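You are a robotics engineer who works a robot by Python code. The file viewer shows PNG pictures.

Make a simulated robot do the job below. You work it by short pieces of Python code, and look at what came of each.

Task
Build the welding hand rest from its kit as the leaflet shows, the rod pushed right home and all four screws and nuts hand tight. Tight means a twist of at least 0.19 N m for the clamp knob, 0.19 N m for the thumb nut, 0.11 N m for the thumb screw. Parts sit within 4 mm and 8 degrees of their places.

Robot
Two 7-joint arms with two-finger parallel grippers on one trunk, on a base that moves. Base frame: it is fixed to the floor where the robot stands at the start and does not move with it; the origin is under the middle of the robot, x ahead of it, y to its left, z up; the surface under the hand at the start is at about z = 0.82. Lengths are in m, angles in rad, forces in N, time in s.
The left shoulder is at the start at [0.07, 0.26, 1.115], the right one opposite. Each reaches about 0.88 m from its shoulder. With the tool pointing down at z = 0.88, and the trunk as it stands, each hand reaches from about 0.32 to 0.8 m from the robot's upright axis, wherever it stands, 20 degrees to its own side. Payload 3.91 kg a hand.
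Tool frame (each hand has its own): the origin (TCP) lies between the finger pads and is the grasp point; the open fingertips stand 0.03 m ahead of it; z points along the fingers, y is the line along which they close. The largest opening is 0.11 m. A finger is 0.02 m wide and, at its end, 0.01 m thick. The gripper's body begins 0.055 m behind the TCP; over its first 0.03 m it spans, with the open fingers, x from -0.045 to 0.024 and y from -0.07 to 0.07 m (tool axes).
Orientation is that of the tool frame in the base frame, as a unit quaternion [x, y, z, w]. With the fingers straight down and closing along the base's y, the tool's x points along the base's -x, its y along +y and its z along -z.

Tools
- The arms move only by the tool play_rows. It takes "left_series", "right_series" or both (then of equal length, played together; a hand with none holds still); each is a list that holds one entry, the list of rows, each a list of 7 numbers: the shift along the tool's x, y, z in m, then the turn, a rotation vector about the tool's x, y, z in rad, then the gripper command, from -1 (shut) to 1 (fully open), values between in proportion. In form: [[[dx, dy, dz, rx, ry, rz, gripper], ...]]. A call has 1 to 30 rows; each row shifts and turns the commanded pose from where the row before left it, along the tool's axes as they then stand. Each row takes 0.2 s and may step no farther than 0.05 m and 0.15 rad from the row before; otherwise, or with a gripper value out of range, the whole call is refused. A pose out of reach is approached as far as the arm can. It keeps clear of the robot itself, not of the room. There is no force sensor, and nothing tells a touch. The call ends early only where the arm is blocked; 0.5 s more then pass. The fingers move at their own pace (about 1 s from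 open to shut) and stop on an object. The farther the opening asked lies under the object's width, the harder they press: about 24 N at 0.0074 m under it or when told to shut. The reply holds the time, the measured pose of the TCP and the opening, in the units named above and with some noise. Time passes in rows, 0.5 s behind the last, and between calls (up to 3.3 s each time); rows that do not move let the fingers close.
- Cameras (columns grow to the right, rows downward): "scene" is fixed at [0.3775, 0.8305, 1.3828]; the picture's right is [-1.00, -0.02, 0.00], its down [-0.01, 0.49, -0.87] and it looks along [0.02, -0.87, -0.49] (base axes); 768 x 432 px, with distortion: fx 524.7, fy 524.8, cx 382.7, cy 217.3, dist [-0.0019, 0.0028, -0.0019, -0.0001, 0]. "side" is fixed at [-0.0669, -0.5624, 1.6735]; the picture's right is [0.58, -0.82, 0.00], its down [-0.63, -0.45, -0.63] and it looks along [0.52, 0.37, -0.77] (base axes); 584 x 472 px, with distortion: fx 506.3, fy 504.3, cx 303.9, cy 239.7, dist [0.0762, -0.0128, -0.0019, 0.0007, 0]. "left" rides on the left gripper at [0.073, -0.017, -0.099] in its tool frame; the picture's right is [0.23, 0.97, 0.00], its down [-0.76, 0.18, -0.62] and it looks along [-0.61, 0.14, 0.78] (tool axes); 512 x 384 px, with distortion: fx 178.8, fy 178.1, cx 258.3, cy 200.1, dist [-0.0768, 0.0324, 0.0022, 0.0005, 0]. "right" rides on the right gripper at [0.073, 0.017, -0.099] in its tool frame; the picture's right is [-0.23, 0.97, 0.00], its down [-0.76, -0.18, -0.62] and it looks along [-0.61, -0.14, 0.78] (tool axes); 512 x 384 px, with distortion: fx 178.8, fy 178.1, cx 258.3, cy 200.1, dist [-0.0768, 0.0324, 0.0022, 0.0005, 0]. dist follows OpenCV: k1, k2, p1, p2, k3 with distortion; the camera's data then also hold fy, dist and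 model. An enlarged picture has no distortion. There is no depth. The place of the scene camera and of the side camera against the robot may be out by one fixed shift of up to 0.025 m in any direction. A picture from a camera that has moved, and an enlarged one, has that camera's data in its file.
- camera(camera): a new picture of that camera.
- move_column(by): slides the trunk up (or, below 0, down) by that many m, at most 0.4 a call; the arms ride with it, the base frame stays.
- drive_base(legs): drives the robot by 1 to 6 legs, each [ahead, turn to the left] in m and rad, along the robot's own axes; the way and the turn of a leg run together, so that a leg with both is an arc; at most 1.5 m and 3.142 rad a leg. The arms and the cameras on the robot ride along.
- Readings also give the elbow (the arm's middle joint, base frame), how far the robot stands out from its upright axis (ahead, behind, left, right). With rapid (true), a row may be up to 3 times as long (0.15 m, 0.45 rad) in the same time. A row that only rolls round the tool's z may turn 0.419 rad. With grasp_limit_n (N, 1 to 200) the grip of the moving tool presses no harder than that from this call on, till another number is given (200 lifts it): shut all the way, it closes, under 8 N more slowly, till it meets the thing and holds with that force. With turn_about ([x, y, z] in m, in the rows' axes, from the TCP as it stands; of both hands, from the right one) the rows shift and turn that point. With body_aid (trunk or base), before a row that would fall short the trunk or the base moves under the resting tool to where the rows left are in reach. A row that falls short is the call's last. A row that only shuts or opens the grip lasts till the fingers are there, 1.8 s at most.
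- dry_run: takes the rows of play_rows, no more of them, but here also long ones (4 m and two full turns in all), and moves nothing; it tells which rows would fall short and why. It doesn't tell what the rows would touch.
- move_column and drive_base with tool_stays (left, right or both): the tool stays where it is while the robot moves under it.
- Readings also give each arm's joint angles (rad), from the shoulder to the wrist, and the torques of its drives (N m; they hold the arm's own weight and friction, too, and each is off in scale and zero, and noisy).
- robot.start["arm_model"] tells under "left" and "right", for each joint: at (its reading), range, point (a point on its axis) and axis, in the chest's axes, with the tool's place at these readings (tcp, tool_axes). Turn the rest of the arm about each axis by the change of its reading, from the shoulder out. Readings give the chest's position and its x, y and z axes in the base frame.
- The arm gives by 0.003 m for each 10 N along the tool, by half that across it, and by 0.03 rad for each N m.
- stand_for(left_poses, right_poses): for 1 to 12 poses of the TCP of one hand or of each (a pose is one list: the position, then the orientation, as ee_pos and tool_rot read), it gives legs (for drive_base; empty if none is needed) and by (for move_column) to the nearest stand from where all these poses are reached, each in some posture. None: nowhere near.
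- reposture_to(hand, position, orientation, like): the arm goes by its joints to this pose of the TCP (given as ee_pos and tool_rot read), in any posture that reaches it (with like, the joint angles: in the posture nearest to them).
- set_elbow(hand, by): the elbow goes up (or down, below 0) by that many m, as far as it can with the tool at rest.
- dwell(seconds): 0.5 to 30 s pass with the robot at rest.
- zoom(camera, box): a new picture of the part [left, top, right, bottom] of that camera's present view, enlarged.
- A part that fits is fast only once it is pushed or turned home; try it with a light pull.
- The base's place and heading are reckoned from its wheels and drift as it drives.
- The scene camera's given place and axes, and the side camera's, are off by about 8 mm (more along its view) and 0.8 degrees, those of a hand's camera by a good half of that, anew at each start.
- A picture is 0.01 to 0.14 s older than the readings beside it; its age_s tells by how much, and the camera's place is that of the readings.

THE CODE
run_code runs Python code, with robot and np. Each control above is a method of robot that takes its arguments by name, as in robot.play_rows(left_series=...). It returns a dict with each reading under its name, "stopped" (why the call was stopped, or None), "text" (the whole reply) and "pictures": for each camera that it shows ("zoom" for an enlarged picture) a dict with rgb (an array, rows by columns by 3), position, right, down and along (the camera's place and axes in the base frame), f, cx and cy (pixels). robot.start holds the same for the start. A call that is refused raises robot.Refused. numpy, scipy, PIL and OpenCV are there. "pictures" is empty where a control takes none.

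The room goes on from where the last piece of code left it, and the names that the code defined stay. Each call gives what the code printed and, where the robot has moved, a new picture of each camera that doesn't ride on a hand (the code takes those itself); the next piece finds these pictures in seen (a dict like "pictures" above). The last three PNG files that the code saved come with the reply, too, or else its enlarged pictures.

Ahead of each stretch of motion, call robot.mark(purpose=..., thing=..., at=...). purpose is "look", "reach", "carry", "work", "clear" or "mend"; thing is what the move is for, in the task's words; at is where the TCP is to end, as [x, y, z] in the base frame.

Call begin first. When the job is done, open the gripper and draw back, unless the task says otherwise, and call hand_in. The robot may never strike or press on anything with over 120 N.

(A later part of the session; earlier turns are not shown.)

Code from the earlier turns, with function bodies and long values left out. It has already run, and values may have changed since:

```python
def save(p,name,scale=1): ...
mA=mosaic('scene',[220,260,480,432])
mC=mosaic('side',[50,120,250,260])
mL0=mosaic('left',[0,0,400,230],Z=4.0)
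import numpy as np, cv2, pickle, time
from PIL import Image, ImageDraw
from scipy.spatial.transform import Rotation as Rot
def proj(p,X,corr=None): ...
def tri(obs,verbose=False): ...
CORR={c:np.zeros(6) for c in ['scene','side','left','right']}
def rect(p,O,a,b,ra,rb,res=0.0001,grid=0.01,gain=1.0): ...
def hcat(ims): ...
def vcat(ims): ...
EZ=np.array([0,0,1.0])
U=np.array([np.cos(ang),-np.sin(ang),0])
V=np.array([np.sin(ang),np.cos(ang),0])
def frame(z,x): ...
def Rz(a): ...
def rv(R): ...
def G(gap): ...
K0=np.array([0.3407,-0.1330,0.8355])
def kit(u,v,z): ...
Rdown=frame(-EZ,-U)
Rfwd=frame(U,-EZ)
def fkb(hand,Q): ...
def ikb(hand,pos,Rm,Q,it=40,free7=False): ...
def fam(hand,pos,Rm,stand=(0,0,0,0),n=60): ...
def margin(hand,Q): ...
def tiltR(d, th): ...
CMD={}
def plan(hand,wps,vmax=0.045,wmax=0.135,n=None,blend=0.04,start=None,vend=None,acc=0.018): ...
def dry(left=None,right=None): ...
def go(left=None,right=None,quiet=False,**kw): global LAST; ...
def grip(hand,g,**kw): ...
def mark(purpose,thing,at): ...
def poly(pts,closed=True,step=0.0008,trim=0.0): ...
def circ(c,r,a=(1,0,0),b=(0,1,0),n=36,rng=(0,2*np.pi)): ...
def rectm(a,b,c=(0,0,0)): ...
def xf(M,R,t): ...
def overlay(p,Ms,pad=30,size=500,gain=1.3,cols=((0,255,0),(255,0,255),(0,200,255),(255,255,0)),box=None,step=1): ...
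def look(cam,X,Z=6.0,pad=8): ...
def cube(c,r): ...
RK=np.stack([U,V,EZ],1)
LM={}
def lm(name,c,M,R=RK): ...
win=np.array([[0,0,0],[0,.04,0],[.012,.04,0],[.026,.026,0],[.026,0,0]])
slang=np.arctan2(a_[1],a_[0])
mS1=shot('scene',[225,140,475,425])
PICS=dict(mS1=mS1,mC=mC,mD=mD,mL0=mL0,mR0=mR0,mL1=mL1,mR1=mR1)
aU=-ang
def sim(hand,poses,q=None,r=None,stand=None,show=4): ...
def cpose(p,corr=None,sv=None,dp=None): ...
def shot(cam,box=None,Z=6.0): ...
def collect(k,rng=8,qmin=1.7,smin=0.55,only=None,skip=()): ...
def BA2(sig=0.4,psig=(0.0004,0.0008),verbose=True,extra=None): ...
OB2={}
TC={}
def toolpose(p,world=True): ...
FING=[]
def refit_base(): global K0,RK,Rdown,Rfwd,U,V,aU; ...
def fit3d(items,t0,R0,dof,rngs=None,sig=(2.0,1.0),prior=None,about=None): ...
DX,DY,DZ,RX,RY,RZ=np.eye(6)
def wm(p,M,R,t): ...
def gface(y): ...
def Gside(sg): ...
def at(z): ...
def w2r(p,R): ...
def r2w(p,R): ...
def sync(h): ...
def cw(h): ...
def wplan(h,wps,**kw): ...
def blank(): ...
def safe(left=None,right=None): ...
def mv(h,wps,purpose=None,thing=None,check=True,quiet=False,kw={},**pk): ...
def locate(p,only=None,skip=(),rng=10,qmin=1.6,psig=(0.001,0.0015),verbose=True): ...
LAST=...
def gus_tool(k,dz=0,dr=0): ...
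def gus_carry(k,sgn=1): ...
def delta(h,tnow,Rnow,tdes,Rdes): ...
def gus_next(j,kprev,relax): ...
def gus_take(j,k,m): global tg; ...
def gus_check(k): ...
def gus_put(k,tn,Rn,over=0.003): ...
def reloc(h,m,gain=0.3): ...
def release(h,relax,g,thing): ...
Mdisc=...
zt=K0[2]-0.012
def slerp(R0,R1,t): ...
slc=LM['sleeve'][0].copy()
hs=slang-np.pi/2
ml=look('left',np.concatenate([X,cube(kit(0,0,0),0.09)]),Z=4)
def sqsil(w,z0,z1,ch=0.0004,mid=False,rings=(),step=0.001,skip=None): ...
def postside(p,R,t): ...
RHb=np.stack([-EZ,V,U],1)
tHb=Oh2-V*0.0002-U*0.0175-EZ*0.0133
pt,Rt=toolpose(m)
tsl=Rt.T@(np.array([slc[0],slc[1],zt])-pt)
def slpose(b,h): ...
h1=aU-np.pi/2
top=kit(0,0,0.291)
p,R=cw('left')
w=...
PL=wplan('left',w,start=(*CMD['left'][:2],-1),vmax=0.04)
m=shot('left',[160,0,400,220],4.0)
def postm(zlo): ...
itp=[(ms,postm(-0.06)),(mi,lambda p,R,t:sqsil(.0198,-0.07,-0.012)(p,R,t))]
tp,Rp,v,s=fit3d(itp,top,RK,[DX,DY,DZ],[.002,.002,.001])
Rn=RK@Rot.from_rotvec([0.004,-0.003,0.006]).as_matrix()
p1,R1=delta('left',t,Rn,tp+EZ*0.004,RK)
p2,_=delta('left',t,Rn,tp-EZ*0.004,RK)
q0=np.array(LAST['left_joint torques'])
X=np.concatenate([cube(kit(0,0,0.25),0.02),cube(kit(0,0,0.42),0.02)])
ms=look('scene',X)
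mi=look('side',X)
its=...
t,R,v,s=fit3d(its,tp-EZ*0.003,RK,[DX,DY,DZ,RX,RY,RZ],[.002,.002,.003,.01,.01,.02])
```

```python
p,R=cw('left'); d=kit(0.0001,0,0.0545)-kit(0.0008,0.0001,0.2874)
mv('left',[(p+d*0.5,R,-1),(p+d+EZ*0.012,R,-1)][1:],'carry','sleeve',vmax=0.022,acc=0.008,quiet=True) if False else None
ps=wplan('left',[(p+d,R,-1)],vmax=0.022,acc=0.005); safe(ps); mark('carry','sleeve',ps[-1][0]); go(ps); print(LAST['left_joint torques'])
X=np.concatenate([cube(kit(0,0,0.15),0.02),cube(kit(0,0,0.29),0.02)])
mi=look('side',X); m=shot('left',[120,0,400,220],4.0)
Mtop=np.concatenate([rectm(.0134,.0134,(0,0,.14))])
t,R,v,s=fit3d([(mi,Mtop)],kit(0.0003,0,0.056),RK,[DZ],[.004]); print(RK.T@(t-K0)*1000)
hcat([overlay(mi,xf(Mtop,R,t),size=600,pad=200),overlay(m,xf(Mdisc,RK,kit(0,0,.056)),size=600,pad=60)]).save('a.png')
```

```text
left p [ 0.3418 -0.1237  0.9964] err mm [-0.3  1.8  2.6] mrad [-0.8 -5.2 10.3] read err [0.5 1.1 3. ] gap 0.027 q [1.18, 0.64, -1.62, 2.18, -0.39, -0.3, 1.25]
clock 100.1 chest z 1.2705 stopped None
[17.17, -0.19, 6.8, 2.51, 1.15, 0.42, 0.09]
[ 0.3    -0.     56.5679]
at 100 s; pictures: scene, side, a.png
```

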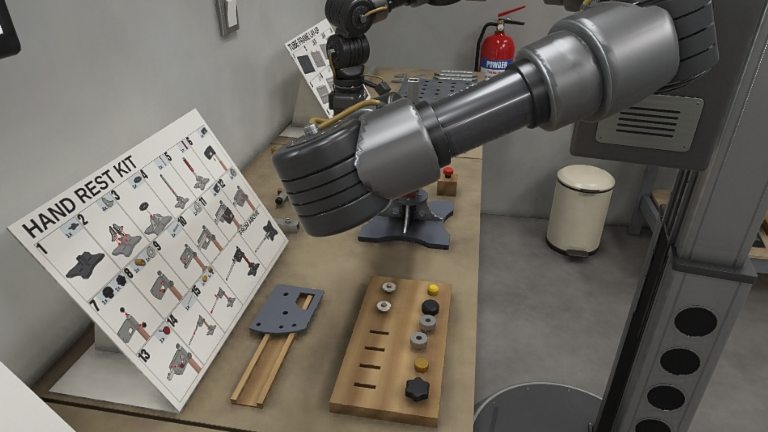

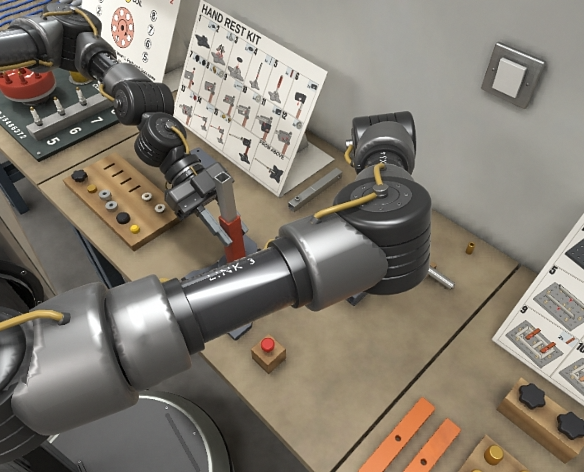

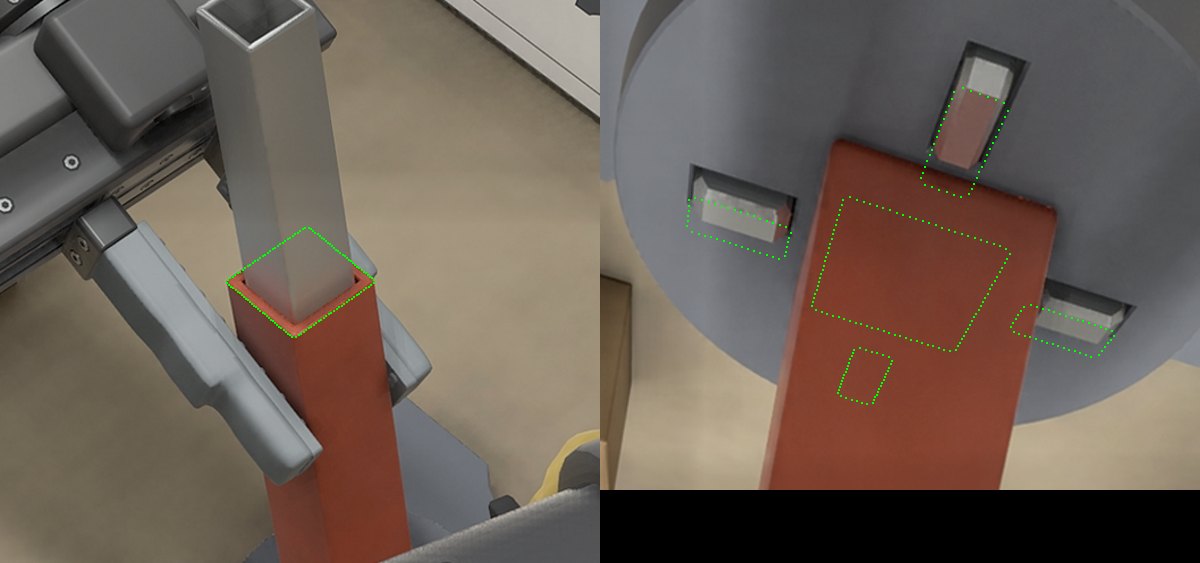

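```python
mL5=shot('left',[20,0,500,220],4.0); mR4=shot('right',[20,0,500,220],4.0)
lm('dtab1',kit(0.0002,0.0221,0.056),rectm(.0029,.0064)); lm('dtab0',kit(0.0222,0.0001,0.056),rectm(.0064,.0029)); lm('dtab2',kit(-0.0218,0.0001,0.056),rectm(.0064,.0029))
LM.update(LMOLD); LM['sleeve']=[slc,xf(rectm(.0129,.0129),Rz(slang),np.zeros(3))]
PICS.update(mL4=ml,mL5=mL5,mR4=mR4)
for k,only in (('mL4',['bc+1+1','bc-1+1','bc+1-1','cv_p','or1','or2']),('mL5',['bc+1+1','bc-1+1','bc+1-1','bc-1-1','hd_1','hd_2','hd_3','or1','or2']),('mR4',['hd_1','hd_2','hd_3','hwin','bc+1-1','bc+1+1'])):
    o=collect(k,rng=16,qmin=1.6,only=only); print(k,{n:np.round(v-proj(PICS[k],LM[n][0]),1).tolist() for n,v in o.items()})
hcat([overlay(p_,[xf(LM[n][1],np.eye(3),LM[n][0]) for n in LM if n[:2] in('bc','hd','or','dt','hw') and (LM[n][0]-cpose(p_)[1])@cpose(p_)[0][:,2]>0.03],size=950,box=(0,0,p_['rgb'].shape[1],p_['rgb'].shape[0])) for p_ in (mL5,mR4)]).save('a.png')
```

```text
mL4 {'bc+1+1': [0.0, -0.1], 'bc+1-1': [0.4, 0.9], 'bc-1+1': [0.1, -0.1]}
mL5 {'bc+1-1': [6.4, -10.2], 'bc-1-1': [-4.2, -13.8], 'hd_1': [15.1, -10.9], 'hd_2': [12.9, -11.4], 'hd_3': [10.9, -11.0]}
mR4 {'hd_1': [4.8, 2.2], 'hd_2': [4.8, 3.5], 'hd_3': [5.4, 3.7], 'hwin': [5.2, 3.7]}
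at 100 s; pictures: a.png
```

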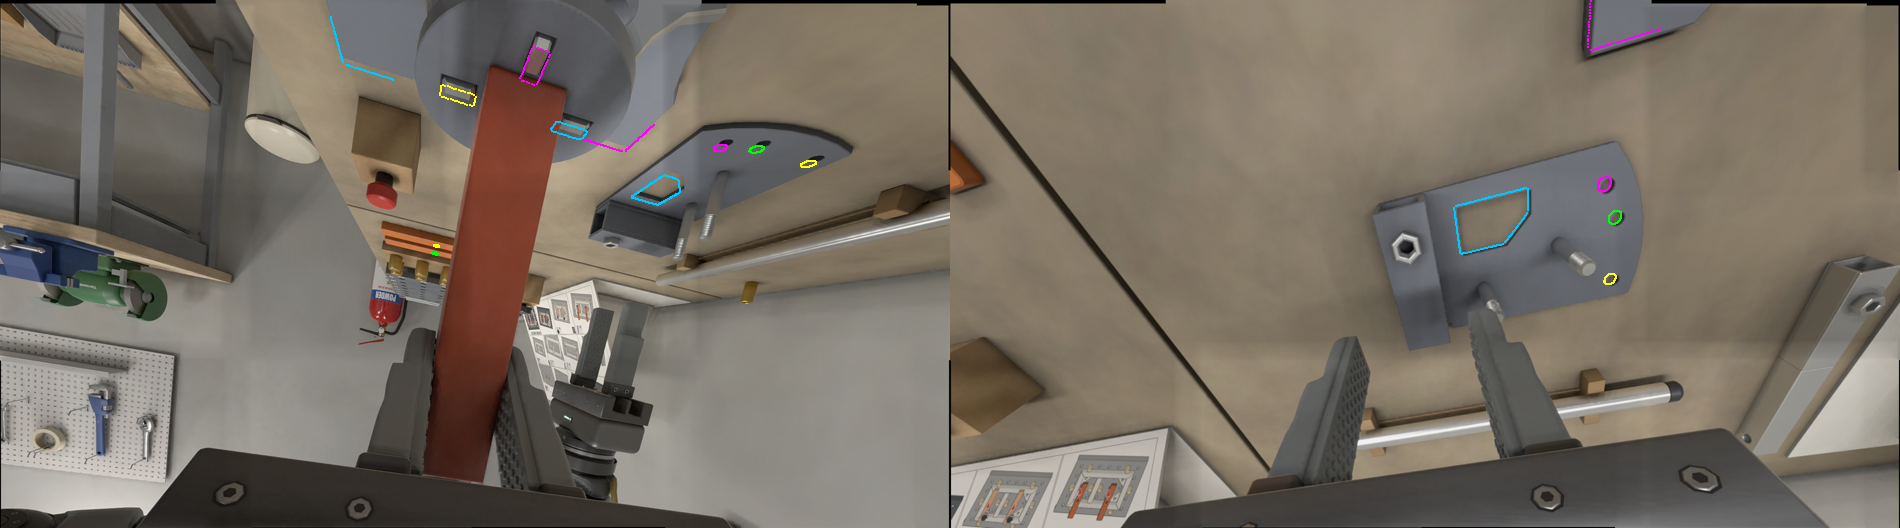

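```python
d=locate(mL5,only=['bc+1-1','bc-1-1','hd_1','hd_2','hd_3','dtab1','dtab2','hwin','or1','or2'],rng=24,qmin=1.4,psig=(0.01,0.02))
print(toolpose(mL5)[0]-CMD['left'][0], rv(toolpose(mL5)[1]@CMD['left'][1].T), 'tool z',toolpose(mL5)[1][:,2])
d=locate(mR4,only=['bc+1-1','hd_1','hd_2','hd_3','hwin'],rng=12,psig=(0.001,0.0015))
blank()
```

```text
locate dp [ 0.1 -3.8  0.8  0.1 -1.  -1.8] {'bc+1-1': 0.3, 'bc-1-1': 0.2, 'hd_1': 0.1, 'hd_2': 0.0, 'hd_3': 0.1, 'hwin': 1.0, 'or1': 0.3, 'or2': 16.3, 'dtab1': 5.3, 'dtab2': 12.2}
[-0.0004 -0.002   0.0034] [-0.0007 -0.0062  0.0084] tool z [-0.1396 -0.8566 -0.4968]
locate dp [-1.2 -1.  -0.3 -0.5  0.4 -0.6] {'hd_1': 0.6, 'hd_2': 0.3, 'hd_3': 0.2, 'hwin': 0.1}
at 100 s; pictures: z.png
```

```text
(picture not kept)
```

```python
for n in ('dtab0','dtab1','dtab2','disc'): LM.pop(n)
collect('mL5',rng=4,qmin=1.2,only=['bc+1-1','bc-1-1','hd_1','hd_2','hd_3','or1'])
collect('mR4',rng=4,qmin=1.2,only=['hd_1','hd_2','hd_3','hwin'])
def fing_res(cs):
    def rr(tip):
        r=[]
        for h,X,xy in FING:
            R,t=TC[h]; t=t+R@cs[h][:3]; R=R@Rot.from_rotvec(cs[h][3:]).as_matrix(); Y=R.T@(np.array([X[0],X[1],tip])-t); r+=list((Y[:2]/Y[2]-xy)*670/0.8)
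        return np.array(r+[(tip-0.03)/0.002])
    a,b=rr(0.028),rr(0.029); d=b-a; s=-(a@d)/(d@d); fing_res.tip=0.028+0.001*s
    return a+s*d
K0old=K0.copy()
BA2(psig=(0.0007,0.001),extra=fing_res); fing_res(CORR); print('tip',fing_res.tip)
refit_base(); print('shift',K0-K0old)
```

```text
scene [-8.8 -2.2 10.2 -1.9 12.5  2. ] +- [0.8 0.8 1.  0.6 0.7 0.9]
side [13.1 -2.7 -5.  -3.7  2.8 -3.4] +- [1.  1.  1.  0.8 0.9 0.7]
left [-1.9 -4.1 -1.2 -2.6  7.6  5.1] +- [0.2 0.5 0.5 0.8 0.8 0.7]
right [-1.   0.7  6.2  1.  -4.7 -5. ] +- [0.2 0.5 0.6 1.9 1.4 0.9]
stand 0 [-0.4803 -0.0701  1.2869]
mS1 33 med 0.12  [('bd+1-1', 1.6)]
mC 22 med 0.14  [('bd+1+1', 1.8)]
mD 4 med 0.21  []
mL0 32 med 0.14 [-0.1 -0.1  0.2 -0.2 -0.3 -0.4] []
mR0 4 med 0.23 [ 0.1  0.1  0.2  0.1 -0.1  0.3] []
mL1 32 med 0.14 [ 0.4  0.3  0.3 -0.1 -0.4  1.6] [('bc-1-1', 1.7)]
mR1 7 med 0.18 [ 0.   0.4 -0.2  0.5 -0.1 -1. ] []
mL2 9 med 0.11 [ 0.1  0.6 -0.3 -0.5  0.1  0.7] []
mR2 5 med 0.10 [0.1 0.2 0.4 0.4 0.  0.5] []
mE 12 med 0.14  []
mS1b 2 med 0.07  []
mL3 7 med 0.13 [ 0.4 -0.4  0.3  0.1  0.1 -0. ] []
mL4 3 med 0.12 [-0.5  0.3 -0.6  1.   0.5 -0.4] []
mL5 6 med 0.12 [ 0.4 -0.8 -0.3 -0.2 -0.6 -0.4] []
mR4 4 med 0.18 [-1.  -0.5 -0.1 -0.2  0.3 -0.3] []
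tip 0.028903439101811708
K0 [ 0.3399 -0.1361  0.8316] heading -9.476985385091615 0.08392829566323871 0.0841838744047784 [ 0.0001 -0.      0.0496]
shift [ 0.0002  0.0004 -0.0027]
at 100 s; pictures: none, as the robot has not moved
```

```python
TIP=0.029; shf=K0-K0old
zt+=shf[2]; zbd=np.mean([LM[n][0][2] for n in LM if n.startswith('bd')]); tHb=tHb+shf; pgH=tHb+RHb@[0.0107-TIP,0,0.042]; print(zt,zbd)
for n in list(LMOLD)+['sleeve']: LM.pop(n,None)
for k in OB2:
    for n in list(OB2[k]):
        if n not in LM: OB2[k].pop(n)
bc=tri([(mA,(1261,263)),(mC,(430,578)),(mL0,(1102,372))],1); yc=tri([(mA,(1277,162)),(mC,(499,646)),(mL0,(1018,328))],1); kn=tri([(mA,(1184,762)),(mC,(178,334)),(mL0,(1390,517))],1)
SM=dict(bcap=bc,ycap=yc,knob=kn,nut1=LM['nut1'][0],nut2=LM['nut2'][0],tscrew=LM['tscrew'][0],wash1=LM['wash1'][0],wash2=LM['wash2'][0])
for n,c in SM.items(): print(n,c,'above board %.1f'%((c[2]-zbd)*1000))
vcat([hcat([rect(p_,SM[n],U,V,(-.022,.022),(-.022,.022),0.00011,gain=1.7,grid=0.005) for n in ('bcap','ycap','knob','wash1')]) for p_ in (mL0,mS1,mC)]).save('a.png')
```

```text
0.8196374034471261 0.8396325645172614
[0.3168 0.1708 0.8527] [0.22, 0.76, 0.74]
[0.3092 0.1269 0.8522] [0.23, 0.62, 0.82]
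[0.345  0.3434 0.8565] [0.17, 1.23, 1.35]
bcap [0.3168 0.1708 0.8527] above board 13.1
ycap [0.3092 0.1269 0.8522] above board 12.6
knob [0.345  0.3434 0.8565] above board 16.8
nut1 [0.3233 0.213  0.8551] above board 15.5
nut2 [0.3386 0.2514 0.8552] above board 15.6
tscrew [0.3369 0.2948 0.8501] above board 10.4
wash1 [0.3815 0.1252 0.8513] above board 11.7
wash2 [0.3897 0.1744 0.8514] above board 11.8
at 100 s; pictures: a.png
```

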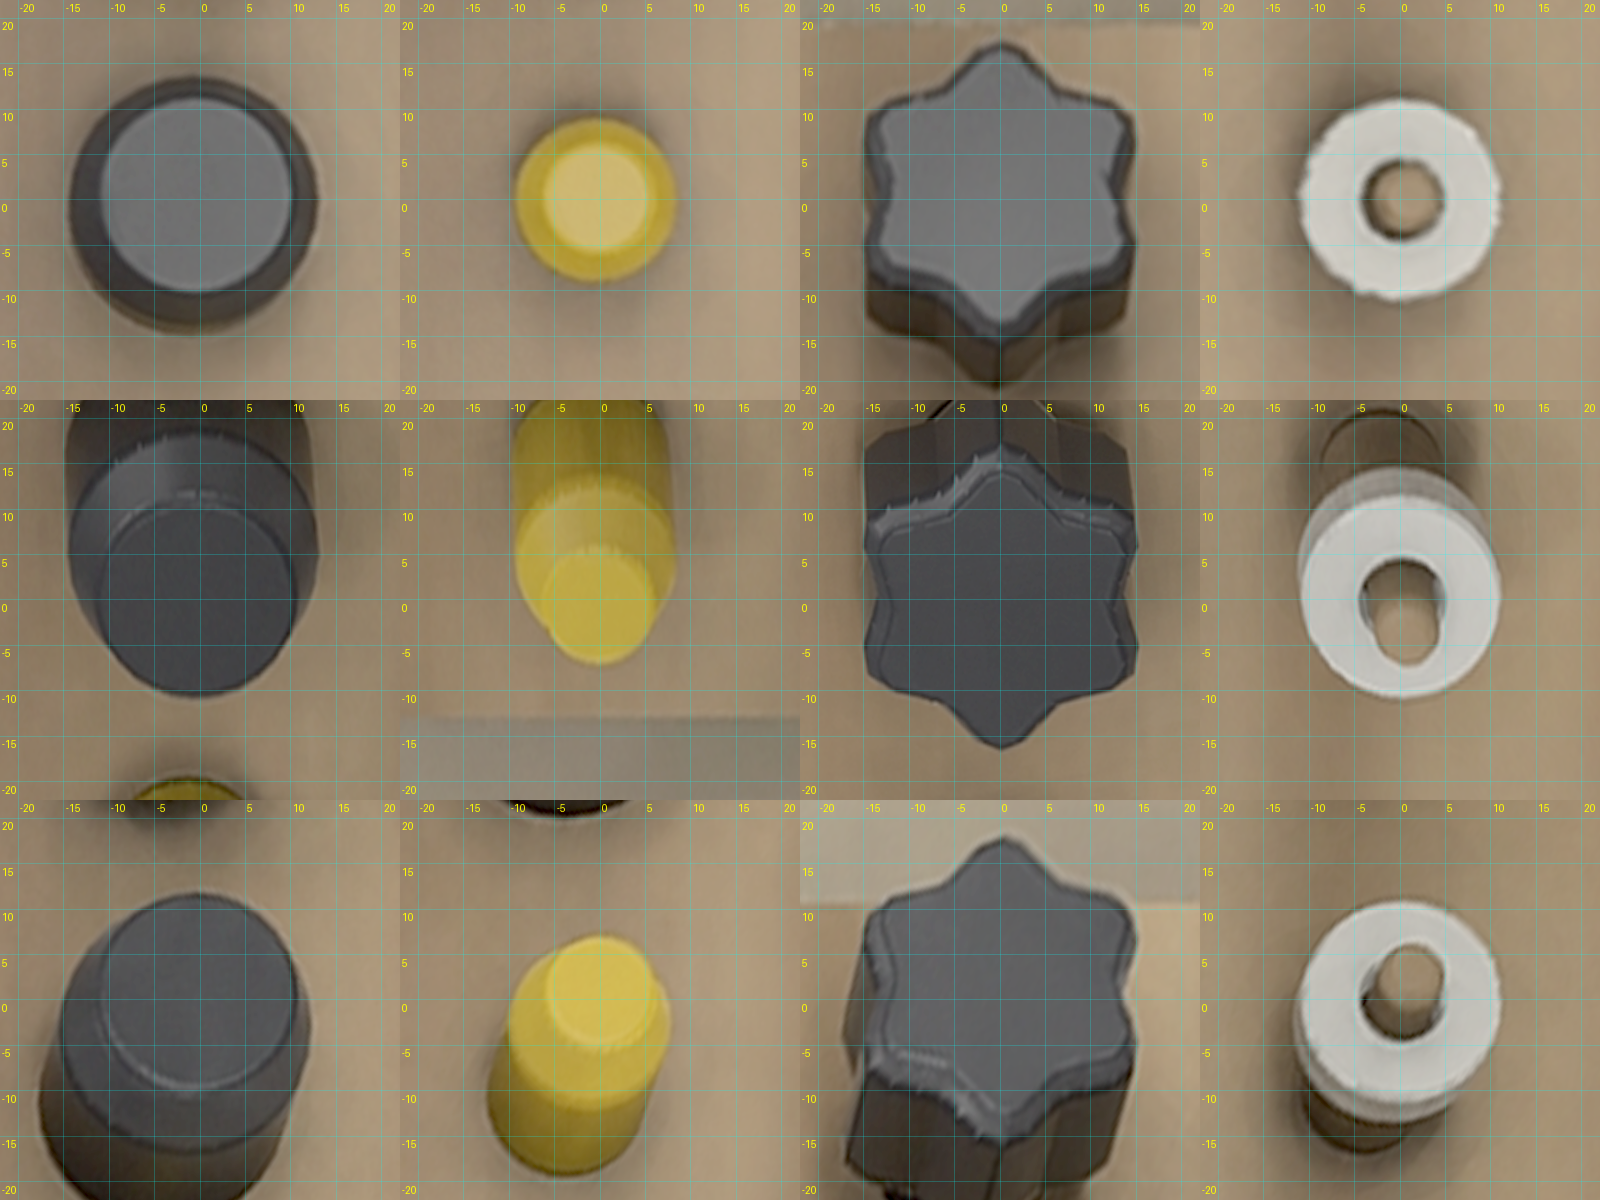

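```python
SM['bcap']=np.array([*(SM['bcap']-U*0.0007+V*0.0002)[:2],zbd+0.014]); SM['ycap']=np.array([*(SM['ycap']-U*0.0004)[:2],zbd+0.0135]); SM['knob']=np.array([*(SM['knob']+V*0.0004)[:2],zbd+0.018])
RV=frame(-EZ,V)
reloc('right',mR4,0.5)
p,R=release('left',EZ*0.002,G(0.05),'sleeve')
pc=SM['bcap'].copy(); pc[2]=zbd+0.003+TIP; g=G(0.046)
PL=wplan('left',[(p-R[:,2]*0.06,R,G(0.05),0.02),(pc+EZ*0.11-V*0.09+U*0.02,slerp(R,RV,0.6),g,0.06),(pc+EZ*0.05,RV,g,0.025),(pc,RV,g)],acc=0.014)
PR=wplan('right',[(pgH+EZ*0.045,Rdown,G(0.045),0.02),(pgH,Rdown,G(0.045))],n=len(PL))
o=sim('left',PL); safe(PL,PR); mark('reach','head and cap',pgH); go(PL,PR)
mr=shot('right',[100,0,460,220],4.0); locate(mr,only=['hd_1','hd_2','hd_3','hwin']); reloc('right',mr)
ptR,RtR=toolpose(mr); print('head in tool',RtR.T@(tHb-ptR),rv(RtR.T@Rdown))
m=shot('left',[60,0,460,200],3.0); locate(m,only=['nut1','nut2','wash1','wash2','tscrew','bd+1-1','bd-1-1']); reloc('left',m)
pt,Rt=toolpose(m); print('cap in tool',Rt.T@(SM['bcap']-pt))
hcat([Image.fromarray(x['rgb']).resize((int(x['rgb'].shape[1]*450/x['rgb'].shape[0]),450)) for x in (mr,m)]).save('a.png')
```

```text
off right [ 0.73 -0.04 -0.89] [2.3 0.2 2.7]
[[ 1.34  0.84 -1.66  2.37 -0.59 -0.26  1.41  0.    0.44  0.4   1.21]
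 [ 1.98  0.6  -2.56  2.51 -0.46 -0.36  1.63  8.08  0.45  0.32  1.37]
 [ 1.74  0.49 -2.56  2.48 -0.79 -0.55  1.83  0.    0.47  0.28  1.3 ]
 [ 1.68  0.5  -2.56  2.43 -0.78 -0.57  1.79  0.    0.48  0.28  1.28]]
Traceback (most recent call last):
  File "code69", line 9, in <module>
    o=sim('left',PL); safe(PL,PR); mark('reach','head and cap',pgH); go(PL,PR)
                      ~~~~^^^^^^^
RuntimeError: left hand would fall short: row 7, 8 (row 7: joint 4 at its end (1 is at the shoulder); short by 0.007 m and 0.035 rad; another posture of the arm reaches the last pose; with body_aid the robot looks for a place from which the rows are in reach)
at 101 s; pictures: scene, side
```

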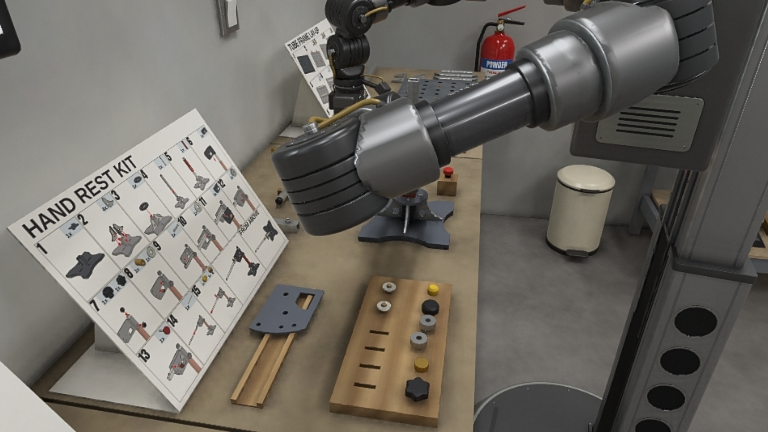

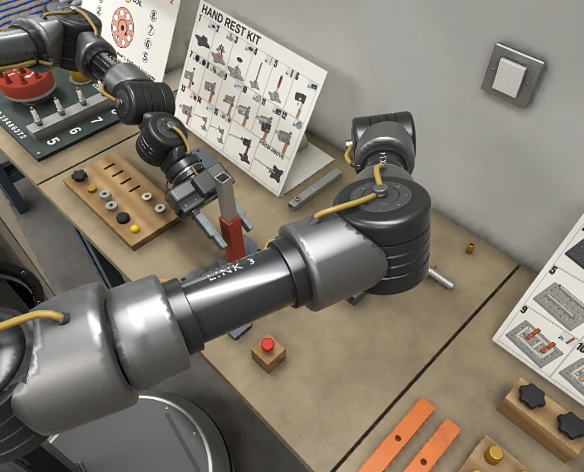

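```python
p,R=cw('left'); ppk=np.array([0.47,0.10,0.93])
PL=wplan('left',[(p-R[:,2]*0.055,R,G(0.05),0.02),(np.array([0.42,0.01,0.99]),slerp(R,RV,0.55),g,0.06),(ppk,RV,g)],acc=0.014)
PR=wplan('right',[(pgH+EZ*0.045,Rdown,G(0.045),0.02),(pgH,Rdown,G(0.045))],n=len(PL))
o=sim('left',PL); safe(PL,PR); mark('reach','head',pgH); go(PL,PR)
mr=shot('right',[100,0,460,220],4.0); locate(mr,only=['hd_1','hd_2','hd_3','hwin']); reloc('right',mr)
ptR,RtR=toolpose(mr); print('head in tool',RtR.T@(tHb-ptR),rv(RtR.T@Rdown))
save(mr,'a.png',0.6)
```

```text
[[ 1.37  0.79 -1.65  2.25 -0.6  -0.18  1.4   0.    0.44  0.38  1.21]
 [ 1.6   0.72 -1.8   2.11 -1.05 -0.07  1.51  0.    0.46  0.35  1.27]
 [ 1.62  0.63 -1.93  1.98 -1.23 -0.09  1.48  0.    0.47  0.32  1.27]
 [ 1.62  0.63 -1.94  1.97 -1.24 -0.09  1.47  0.    0.47  0.32  1.27]]
left p [0.47   0.1007 0.9311] err mm [-0.   0.7  1.1] mrad [0.2 4.3 2.6] read err [1.7 0.7 1.9] gap 0.0469 q [1.62, 0.63, -1.94, 1.97, -1.24, -0.09, 1.47]
right p [ 0.4764 -0.3448  0.8541] err mm [ 2.3 -0.2 -1.5] mrad [0.5 0.9 0.7] read err [2.5 0.8 0.7] gap 0.0445 q [1.46, 0.2, -2.0, 1.08, -1.12, 0.11, 2.34]
clock 103.8 chest z 1.2721 stopped None
locate dp [-1.1  1.2  0.4  0.5  0.1 -0.1] {'hd_1': 0.1, 'hwin': 0.1}
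off right [ 1.16  1.04 -1.16] [1.  1.  0.7]
head in tool [ 0.043  -0.0012  0.0172] [ 0.0008 -0.0012  0.0007]
at 104 s; pictures: scene, side, a.png
```

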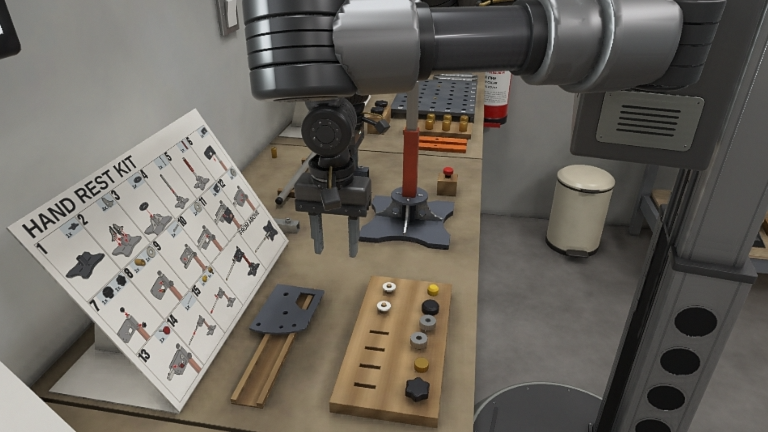

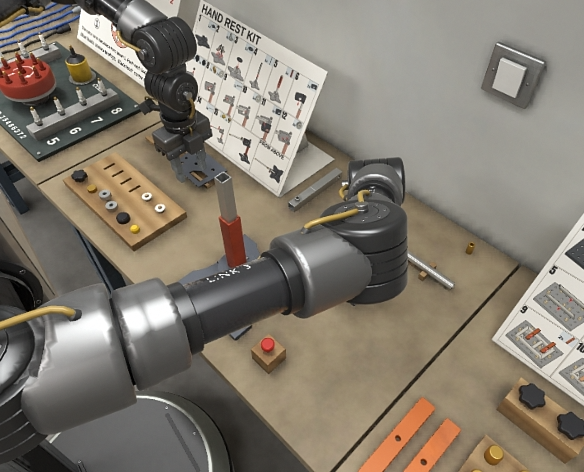

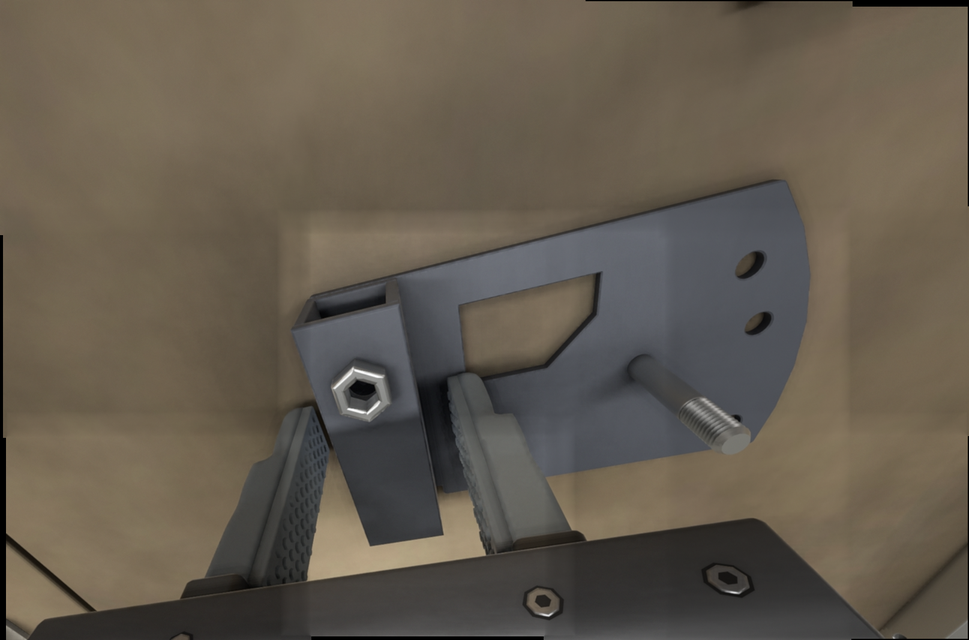

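```python
# head model (origin: sleeve bottom centre; x toward the plate, y along the plate, z up)
def hloc(X): return RHb.T@(X-tHb)
Hh={n:hloc(LM['hd_'+n][0]) for n in '123'}; Hw=hloc(LM['hwin'][0]); print(Hh,Hw)
A=np.array([LM['cv_'+n][0][:2] for n in '123']); B=np.array([Hh[n][[2,1]] for n in '123'])
Ac,Bc=A.mean(0),B.mean(0); u_,_,vt=np.linalg.svd((B-Bc).T@(A-Ac)); R2d=u_@vt
print('studs (z,y)',[(R2d@(LM['cv_'+n][0][:2]-Ac)+Bc)*1000 for n in 'ps'],np.linalg.det(R2d))
XP=0.0137
def headplate(x=XP): 
    M=[circ([x,Hh[n][1],Hh[n][2]],.0034,(0,1,0),(0,0,1)) for n in '123']
    M.append(poly([[x,Hw[1]+a[1],Hw[2]+a[0]] for a in win],trim=.0005)); return np.concatenate(M)
Mhead=headplate()
mark('reach','head',ptR); grip('right',-1)
p,R=cw('right'); mv('right',[(p+EZ*0.05,R,-1)],'carry','head',vmax=0.02,acc=0.008); print(LAST['right_joint torques'])
for n in ('hd_1','hd_2','hd_3','hwin'): LMOLD[n]=LM.pop(n)
mr=shot('right',[100,0,460,220],4.0); pt,Rt=toolpose(mr)
tH0=RtR.T@(tHb-ptR); tH0[1]=0; RH0=Rdown.T@RHb
Mhs=np.concatenate([Mhead,poly([[-.0133,-.0133,.078],[-.0133,-.0133,0],[-.0133,.0133,0],[-.0133,.0133,.078]],closed=False)])
t,R,v,s=fit3d([(mr,Mhs)],pt+Rt@tH0,Rt@RH0,np.eye(6),[.001,.001,.001,.02,.02,.03],about=(0,0,.04)); print(v,s)
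tH=Rt.T@(t-pt); RH=Rt.T@R; print(tH)
overlay(mr,xf(Mhs,R,t),size=800).save('a.png')
```

```text
{'1': array([0.0138, 0.1203, 0.0738]), '2': array([0.0137, 0.1181, 0.0375]), '3': array([0.0138, 0.1104, 0.0193])} [0.0139 0.0303 0.0119]
studs (z,y) [array([60.0064, 40.2935]), array([43.4934, 85.2341])] 0.9999999999999993
right p [ 0.4769 -0.3454  0.854 ] err mm [ 2.4 -1.1 -1.3] mrad [-0.5  1.2  1.5] read err [ 2.7 -0.   0.8] gap 0.0268 q [1.46, 0.2, -2.0, 1.08, -1.12, 0.11, 2.34]
clock 105.2 chest z 1.2721 stopped None
right p [ 0.4741 -0.3453  0.9058] err mm [-0.3 -1.   0.5] mrad [-6.3  0.6  3.9] read err [ 0.7 -0.5  0.5] gap 0.0268 q [1.55, 0.24, -1.94, 1.18, -1.21, 0.11, 2.39]
clock 107.1 chest z 1.2713 stopped None
[34.68, -0.08, 7.6, -1.44, 0.29, 0.34, 0.12]
[ 0.0008 -0.0003 -0.0002  0.0015 -0.0059  0.0042] 0.8532414627430064
[ 0.0431 -0.0003  0.0182]
at 107 s; pictures: scene, side, a.png
```

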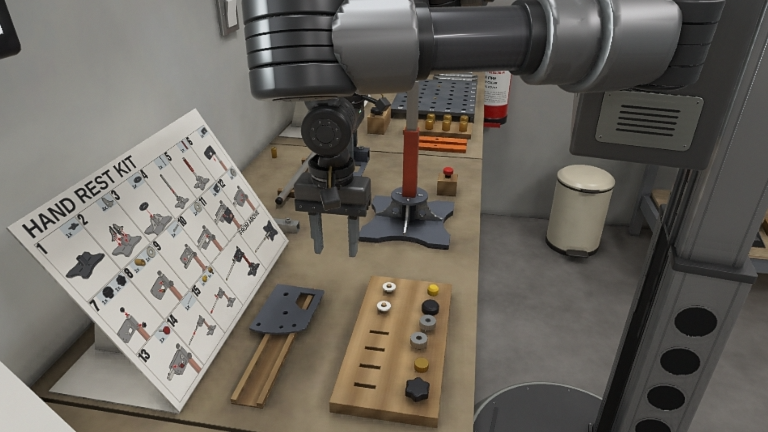

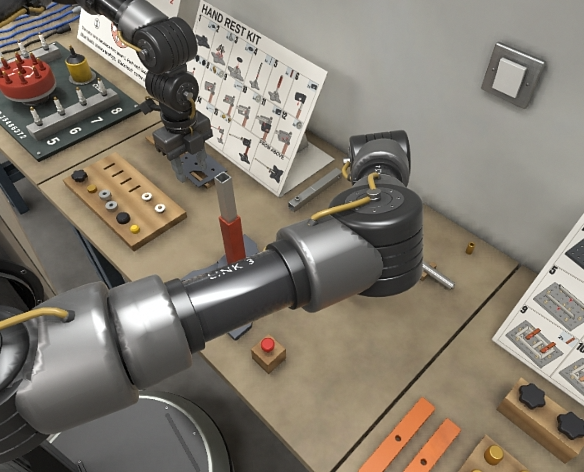

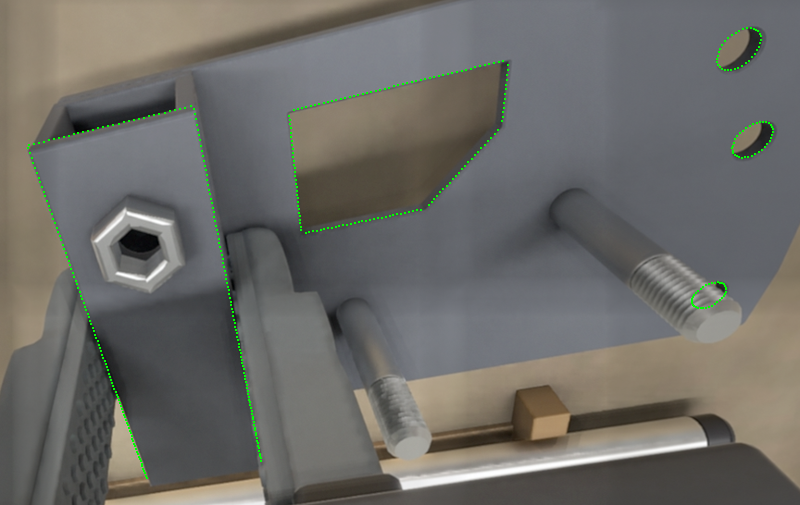

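```python
def standnow():
    A=np.array(LAST['chest axes']); c=LAST['chest position']; return np.array([c[0],c[1],np.arctan2(A[0,1],A[0,0]),c[2]-1.1137])
def ride(p,R,s0,s1):
    D=Rz(s1[2]-s0[2]); return D@(np.asarray(p)-[s0[0],s0[1],s0[3]])+[s1[0],s1[1],s1[3]],D@R
def emudry(h,wps,s1,pre=[],show=0,nmax=28):
    s0=standnow(); st=pre[-1] if pre else CMD[h]
    ps=list(pre)+plan(h,[(*ride(w[0],w[1],s1,s0),0,0.02) for w in wps],start=tuple(st),acc=1)
    o=sim(h,ps,show=show); k=int(np.ceil(len(ps)/nmax)); sub=ps[k-1::k]+[ps[-1]]
    try: txt=dry(**{h:sub})
    except Exception as e: txt='REFUSED '+str(e)
    return txt[:150],round(o[:,7].max(),1),np.round(o[-1,:7],2).tolist(),round(margin(h,o[:,:7]).min(),2)
s0=standnow(); print(s0)
def back(d,tr,dh=0): return np.array([s0[0]-d*np.cos(s0[2]+dh/2),s0[1]-d*np.sin(s0[2]+dh/2),s0[2]+dh,tr])
p,R=cw('right')
preR=wplan('right',[(p+[0.0,0,0.08],slerp(Rdown,Rfwd,0.3),-1),(np.array([0.54,-0.33,1.09]),Rfwd,-1)],acc=1); o=sim('right',preR)
knobp=SM['knob'].copy(); knobp[2]=zbd+0.005+TIP
def Rroll(a): return Rfwd@Rz(a)
wR=[(kit(-0.018,0,0.36),Rfwd),(kit(-0.018,0,0.239),Rfwd),(kit(-0.07,0,0.239),Rfwd),(kit(-0.07,-0.2,0.239),Rfwd)]
wL1=[(pc+EZ*0.05,RV),(pc,RV),(pc+EZ*0.2,RV),(kit(0,0.05,0.36),RV),(kit(0,0,0.35),RV),(kit(0,0,0.32),RV)]
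wL2=[(knobp+EZ*0.05,RV),(knobp,RV),(knobp+EZ*0.08,RV),(kit(-0.1,0.25,0.2),slerp(RV,Rroll(np.pi/2),0.6)),(kit(-0.085,0,0.214),Rroll(np.pi/2)),(kit(-0.045,0,0.214),Rroll(np.pi/2))]
print(Rroll(np.pi/2)[:,0])
for s1 in [back(.17,.27),back(.22,.27),back(.17,.3,-.1),np.array([-.2,-.04,np.radians(-14),.27])]:
    print(np.round(s1,3)); print('  R',emudry('right',wR,s1,pre=preR)); print('  L1',emudry('left',wL1,s1)); print('  L2',emudry('left',wL2,s1))
blank()
```

```text
[-0.0481  0.0086 -0.3196  0.1576]
[[ 1.65  0.48 -1.87  1.78 -1.07 -0.46  2.66  0.    0.22 -0.51  1.29]
 [ 1.6   0.56 -1.91  1.96 -0.65 -1.03  2.43  0.    0.2  -0.53  1.27]
 [ 1.59  0.32 -2.55  1.8   1.41 -1.18  1.1   0.    0.25 -0.47  1.25]]
[ 0.1647  0.9864 -0.    ]
[-0.209  0.062 -0.32   0.27 ]
  R ('every row is in reach', np.float64(0.0), [0.65, 0.72, -1.69, 1.95, 1.28, -0.49, 0.49], np.float64(0.01))
  L1 ('every row is in reach', np.float64(0.0), [1.78, -0.17, -1.91, 1.03, -1.36, 0.36, 1.35], np.float64(0.07))
  L2 ('left hand would fall short: row 14, 15, 16, 17, 18, 19, 20 (row 14: joint 3, 5 at its end (1 is at the shoulder); short by 0.035 m and 0.14 rad; anoth', np.float64(110.3), [1.24, -0.15, -2.28, 1.54, -0.12, -1.99, 0.84], np.float64(0.0))
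[-0.257  0.078 -0.32   0.27 ]
  R ('every row is in reach', np.float64(0.0), [0.85, 0.69, -1.86, 1.79, 1.25, -0.58, 0.71], np.float64(0.01))
  L1 ('every row is in reach', np.float64(0.0), [1.73, -0.39, -2.22, 0.48, -1.36, 0.69, 1.04], np.float64(0.01))
  L2 ('left hand would fall short: row 15, 16, 17, 18, 19, 20 (row 15: joint 3, 5 at its end (1 is at the shoulder); short by 0.04 m and 0.14 rad; another po', np.float64(77.6), [1.18, -0.15, -2.03, 1.32, -0.82, -1.87, 1.31], np.float64(0.0))
[-0.207  0.07  -0.42   0.3  ]
  R ('every row is in reach', np.float64(0.0), [0.8, 0.61, -1.92, 1.77, 1.29, -0.5, 0.68], np.float64(0.01))
  L1 ('every row is in reach', np.float64(0.0), [1.73, -0.02, -1.89, 1.19, -1.33, 0.26, 1.47], np.float64(0.09))
  L2 ('left hand would fall short: row 14, 15, 16, 17, 18, 19, 20, 21 (row 14: joint 5 at its end (1 is at the shoulder); short by 0.016 m and 0.07 rad; the ', np.float64(117.9), [1.24, -0.11, -2.42, 1.53, 0.14, -2.0, 0.74], np.float64(0.0))
[-0.2   -0.04  -0.244  0.27 ]
  R ('every row is in reach', np.float64(0.0), [0.36, 0.52, -1.45, 2.06, 1.37, -0.42, 0.06], np.float64(0.01))
  L1 ('every row is in reach', np.float64(0.0), [1.79, 0.04, -1.84, 1.42, -1.35, 0.26, 1.45], np.float64(0.08))
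  L2 ("left hand would fall short: row 15, 16 (row 15: the arm can't take that pose from this posture; short by 0.02 m and 0.07 rad; another posture of the a", np.float64(178.9), [1.53, 0.04, -2.56, 1.92, 0.07, -2.0, 0.89], np.float64(0.0))
at 107 s; pictures: scene, side, z.png
```

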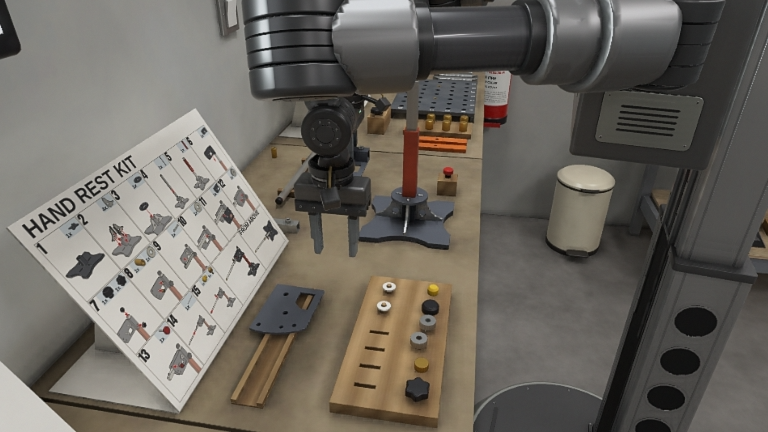

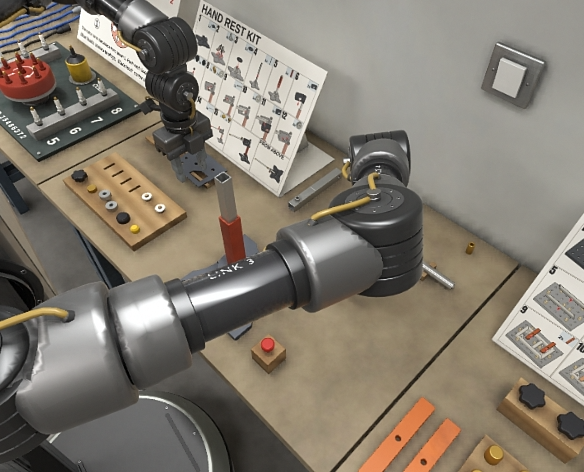

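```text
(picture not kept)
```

```python
with np.printoptions(precision=2):
  for s1 in [back(.17,.27),back(.25,.27),back(.33,.2),np.array([-.2,-.04,np.radians(-14),.27]),np.array([-.27,-.04,np.radians(-10),.22])]:
    for nm,p in (('knob',kit(-0.085,0,0.214)),('nut2',kit(-0.05,0.085,0.24))):
        Q,E=fam('left',p,Rfwd,s1,n=200); print(np.round(s1,2),nm,len(Q))
        if len(Q):
            o=np.argsort(Q[:,4]); i=o[np.unique(np.linspace(0,len(Q)-1,5).astype(int))]; print(np.concatenate([Q[i],E[i]],1))
```

```text
[-0.21  0.06 -0.32  0.27] knob 100
[[-0.08 -0.4  -0.75  1.55  0.87  0.15 -0.36 -0.12  0.13  1.04]
 [-0.08 -0.4  -0.75  1.55  0.87  0.15 -0.36 -0.12  0.13  1.04]
 [ 0.13 -0.25 -1.09  1.47  1.26 -0.06 -0.18 -0.04  0.15  1.03]
 [ 0.23 -0.21 -1.25  1.43  1.42 -0.17 -0.11 -0.01  0.15  1.03]
 [ 0.26 -0.21 -1.29  1.42  1.46 -0.2  -0.09  0.    0.15  1.03]]
[-0.21  0.06 -0.32  0.27] nut2 114
[[-0.17 -0.4  -0.45  1.83  0.52 -0.01 -0.51 -0.14  0.15  1.04]
 [-0.14 -0.35 -0.51  1.82  0.6  -0.03 -0.48 -0.13  0.16  1.03]
 [ 0.19 -0.03 -1.08  1.75  1.28 -0.24 -0.24  0.01  0.22  1.02]
 [ 0.28  0.01 -1.21  1.73  1.42 -0.3  -0.2   0.04  0.23  1.02]
 [ 0.3   0.02 -1.26  1.72  1.46 -0.33 -0.19  0.05  0.23  1.03]]
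[-0.29  0.09 -0.32  0.27] knob 179
[[ 1.04 -0.2  -1.8   1.17 -1.38 -2.   -3.02  0.13  0.11  1.19]
 [ 1.23 -0.15 -2.2   1.4  -0.31 -1.86  2.52  0.16  0.13  1.24]
 [ 0.16 -0.4  -0.71  1.32  0.91  0.07 -0.22 -0.11  0.13  1.05]
 [ 0.37 -0.25 -1.12  1.21  1.28 -0.22  0.04 -0.04  0.15  1.05]
 [ 0.5  -0.21 -1.39  1.14  1.46 -0.45  0.17  0.    0.15  1.07]]
[-0.29  0.09 -0.32  0.27] nut2 163
[[ 1.12  0.07 -1.78  1.49 -1.31 -2.   -3.13  0.18  0.2   1.21]
 [ 1.43 -0.03 -2.51  1.63  0.24 -1.86  2.28  0.21  0.17  1.31]
 [ 0.24 -0.14 -0.79  1.56  0.98 -0.21 -0.17 -0.06  0.21  1.03]
 [ 0.48  0.02 -1.24  1.48  1.36 -0.46  0.04  0.03  0.23  1.05]
 [ 0.56  0.04 -1.37  1.45  1.46 -0.55  0.09  0.05  0.23  1.06]]
[-0.36  0.11 -0.32  0.2 ] knob 188
[[ 1.37 -0.34 -2.12  1.03 -1.45 -1.5  -2.76  0.06  0.09  1.23]
 [ 1.36 -0.14 -2.04  1.3  -0.6  -1.67  2.65  0.1   0.15  1.22]
 [ 0.43 -0.4  -0.71  1.22  0.96 -0.14 -0.18 -0.11  0.13  1.01]
 [ 0.61 -0.26 -1.11  1.13  1.23 -0.43  0.08 -0.05  0.15  1.03]
 [ 0.88 -0.18 -1.69  1.03  1.46 -0.93  0.4   0.02  0.16  1.08]]
[-0.36  0.11 -0.32  0.2 ] nut2 171
[[ 1.42 -0.06 -1.99  1.32 -1.46 -1.62 -2.82  0.12  0.17  1.24]
 [ 1.5   0.08 -2.19  1.54 -0.25 -1.64  2.45  0.15  0.22  1.27]
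 [ 0.35 -0.37 -0.39  1.5   0.66 -0.21 -0.39 -0.12  0.15  1.  ]
 [ 0.62 -0.04 -1.05  1.41  1.16 -0.55  0.03 -0.01  0.23  1.02]
 [ 1.39 -0.03 -2.52  1.32  1.46 -1.62  1.06  0.13  0.19  1.22]]
[-0.2  -0.04 -0.24  0.27] knob 82
[[-0.29 -0.31 -0.6   1.84  0.56  0.07 -0.45 -0.18  0.08  1.04]
 [-0.03 -0.07 -1.03  1.8   1.11 -0.07 -0.27 -0.08  0.14  1.01]
 [ 0.11 -0.01 -1.24  1.76  1.34 -0.16 -0.21 -0.03  0.15  1.01]
 [ 0.18  0.01 -1.33  1.75  1.45 -0.21 -0.18 -0.    0.15  1.01]
 [ 0.19  0.01 -1.35  1.75  1.46 -0.21 -0.18  0.    0.15  1.01]]
[-0.2  -0.04 -0.24  0.27] nut2 89
[[-0.3  -0.35 -0.27  2.03  0.24 -0.14 -0.45 -0.18  0.08  1.04]
 [-0.11 -0.   -0.71  2.01  0.81 -0.2  -0.31 -0.09  0.18  1.01]
 [ 0.14  0.19 -1.12  1.98  1.26 -0.29 -0.21  0.    0.22  1.01]
 [ 0.22  0.22 -1.25  1.97  1.39 -0.33 -0.19  0.03  0.23  1.02]
 [ 0.27  0.24 -1.32  1.96  1.46 -0.35 -0.18  0.05  0.23  1.02]]
[-0.27 -0.04 -0.17  0.22] knob 166
[[ 1.37 -0.02 -2.25  1.83 -0.33 -2.    2.56  0.2   0.11  1.24]
 [ 1.48 -0.12 -2.48  1.84  0.1  -1.99  2.38  0.2   0.08  1.27]
 [-0.1  -0.38 -0.54  1.82  0.52 -0.12 -0.51 -0.19  0.05  0.99]
 [ 0.3  -0.03 -1.2   1.75  1.27 -0.36 -0.21 -0.04  0.14  0.98]
 [ 0.43  0.01 -1.39  1.72  1.46 -0.46 -0.16  0.    0.15  0.99]]
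[-0.27 -0.04 -0.17  0.22] nut2 177
[[ 1.24  0.27 -1.85  1.92 -1.14 -2.    2.97  0.2   0.21  1.2 ]
 [ 1.57  0.1  -2.45  1.97 -0.21 -1.91  2.65  0.22  0.16  1.31]
 [ 0.07 -0.11 -0.58  1.95  0.65 -0.37 -0.34 -0.12  0.14  0.96]
 [ 0.43  0.2  -1.21  1.9   1.29 -0.54 -0.13  0.02  0.22  1.  ]
 [ 0.55  0.24 -1.4   1.88  1.46 -0.61 -0.09  0.05  0.23  1.02]]
at 107 s; pictures: none, as the robot has not moved
```

```python
def fkw(h,Q,s):
    p,R,pts,_=fkb(h,np.atleast_2d(Q)); Rb=Rz(s[2]); c=np.array([s[0],s[1],1.1137+s[3]]); return p@Rb.T+c,Rb@R,pts@Rb.T+c
def ikw(h,p,R,q,s):
    Rb=Rz(s[2]); c=np.array([s[0],s[1],1.1137+s[3]]); Q,e,_=ikb(h,Rb.T@(p-c),Rb.T@R,np.atleast_2d(np.array(q,float))); return Q[0],e[0]
def bestB(h,p,R,s,j5=1.25):
    Q,E=fam(h,p,R,s,n=150); Q=Q[Q[:,4]>0.3]; return Q[np.argmin(np.abs(Q[:,4]-j5))]
def jpath(h,q0,q1,s,n=8):
    p,R,_=fkw(h,q0+(q1-q0)*np.linspace(0,1,n+1)[1:,None],s); return list(zip(p,R))
RFd=frame(-EZ,U)
for s1 in [back(.22,.25),back(.22,.27,-.1),back(.28,.22),np.array([-.263,.008,np.radians(-14),.25])]:
    s0=standnow(); w0=[(knobp+EZ*0.05,RV),(knobp,RV),(knobp+EZ*0.05,RV)]
    ps=plan('left',[(*ride(w[0],w[1],s1,s0),0,0.02) for w in w0],acc=1); q0=sim('left',ps,show=0)[-1,:7]
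    q1=bestB('left',kit(-0.085,0,0.214),Rfwd,s1); q1[6]=0.0
    jp=jpath('left',q0,q1,s1); pe,Re=jp[-1]
    print(np.round(s1,2),np.round(q0,2),np.round(q1,2)); print(np.round([x[0] for x in jp],2).tolist())
    print('  ',emudry('left',w0+jp+[(kit(-0.045,0,0.214),Re)],s1))
blank()
```

```text
[-0.26  0.08 -0.32  0.25] [ 1.46  0.91 -2.06  1.55 -0.99 -0.06  0.79] [ 0.26 -0.26 -1.07  1.4   1.26 -0.16  0.  ]
[[0.35, 0.19, 0.9], [0.32, 0.04, 0.9], [0.28, -0.09, 0.93], [0.25, -0.18, 0.99], [0.24, -0.22, 1.05], [0.25, -0.22, 1.09], [0.26, -0.18, 1.09], [0.26, -0.12, 1.05]]
   ("left hand would fall short: row 15, 16 (row 15: the arm would meet the robot's body; short by 0.011 m and 0.07 rad; another posture of the arm reaches", np.float64(0.0), [0.43, -0.22, -1.18, 1.26, 1.33, -0.32, 0.17], np.float64(0.08))
[-0.25  0.09 -0.42  0.27] [ 1.4   1.03 -2.08  1.61 -0.93 -0.11  0.82] [ 0.21 -0.25 -0.95  1.4   1.24 -0.07  0.  ]
[[0.35, 0.19, 0.9], [0.32, 0.03, 0.91], [0.28, -0.1, 0.95], [0.25, -0.18, 1.0], [0.24, -0.23, 1.06], [0.25, -0.23, 1.1], [0.26, -0.19, 1.09], [0.26, -0.12, 1.05]]
   ("left hand would fall short: row 16 (row 16: the arm would meet the robot's body; short by 0.025 m and 0.14 rad; another posture of the arm reaches the", np.float64(0.0), [0.42, -0.17, -1.16, 1.25, 1.39, -0.31, 0.19], np.float64(0.02))
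[-0.31  0.1  -0.32  0.22] [ 1.52  0.79 -2.06  1.33 -1.05  0.08  0.72] [ 0.44 -0.27 -1.06  1.29  1.24 -0.29  0.  ]
[[0.36, 0.19, 0.9], [0.34, 0.04, 0.9], [0.3, -0.09, 0.93], [0.27, -0.18, 0.99], [0.26, -0.22, 1.05], [0.26, -0.22, 1.08], [0.27, -0.18, 1.09], [0.26, -0.12, 1.05]]
   ('every row is in reach', np.float64(0.0), [0.6, -0.22, -1.2, 1.12, 1.27, -0.46, 0.21], np.float64(0.12))
[-0.26  0.01 -0.24  0.25] [ 1.46  0.89 -2.08  1.4  -0.97  0.03  0.61] [ 0.25 -0.12 -1.13  1.58  1.24 -0.24  0.  ]
[[0.36, 0.2, 0.89], [0.34, 0.05, 0.88], [0.3, -0.08, 0.91], [0.27, -0.17, 0.96], [0.25, -0.22, 1.02], [0.25, -0.22, 1.07], [0.26, -0.18, 1.08], [0.26, -0.12, 1.05]]
   ('every row is in reach', np.float64(0.0), [0.4, -0.09, -1.21, 1.46, 1.29, -0.36, 0.14], np.float64(0.13))
at 107 s; pictures: scene, side, z.png
```

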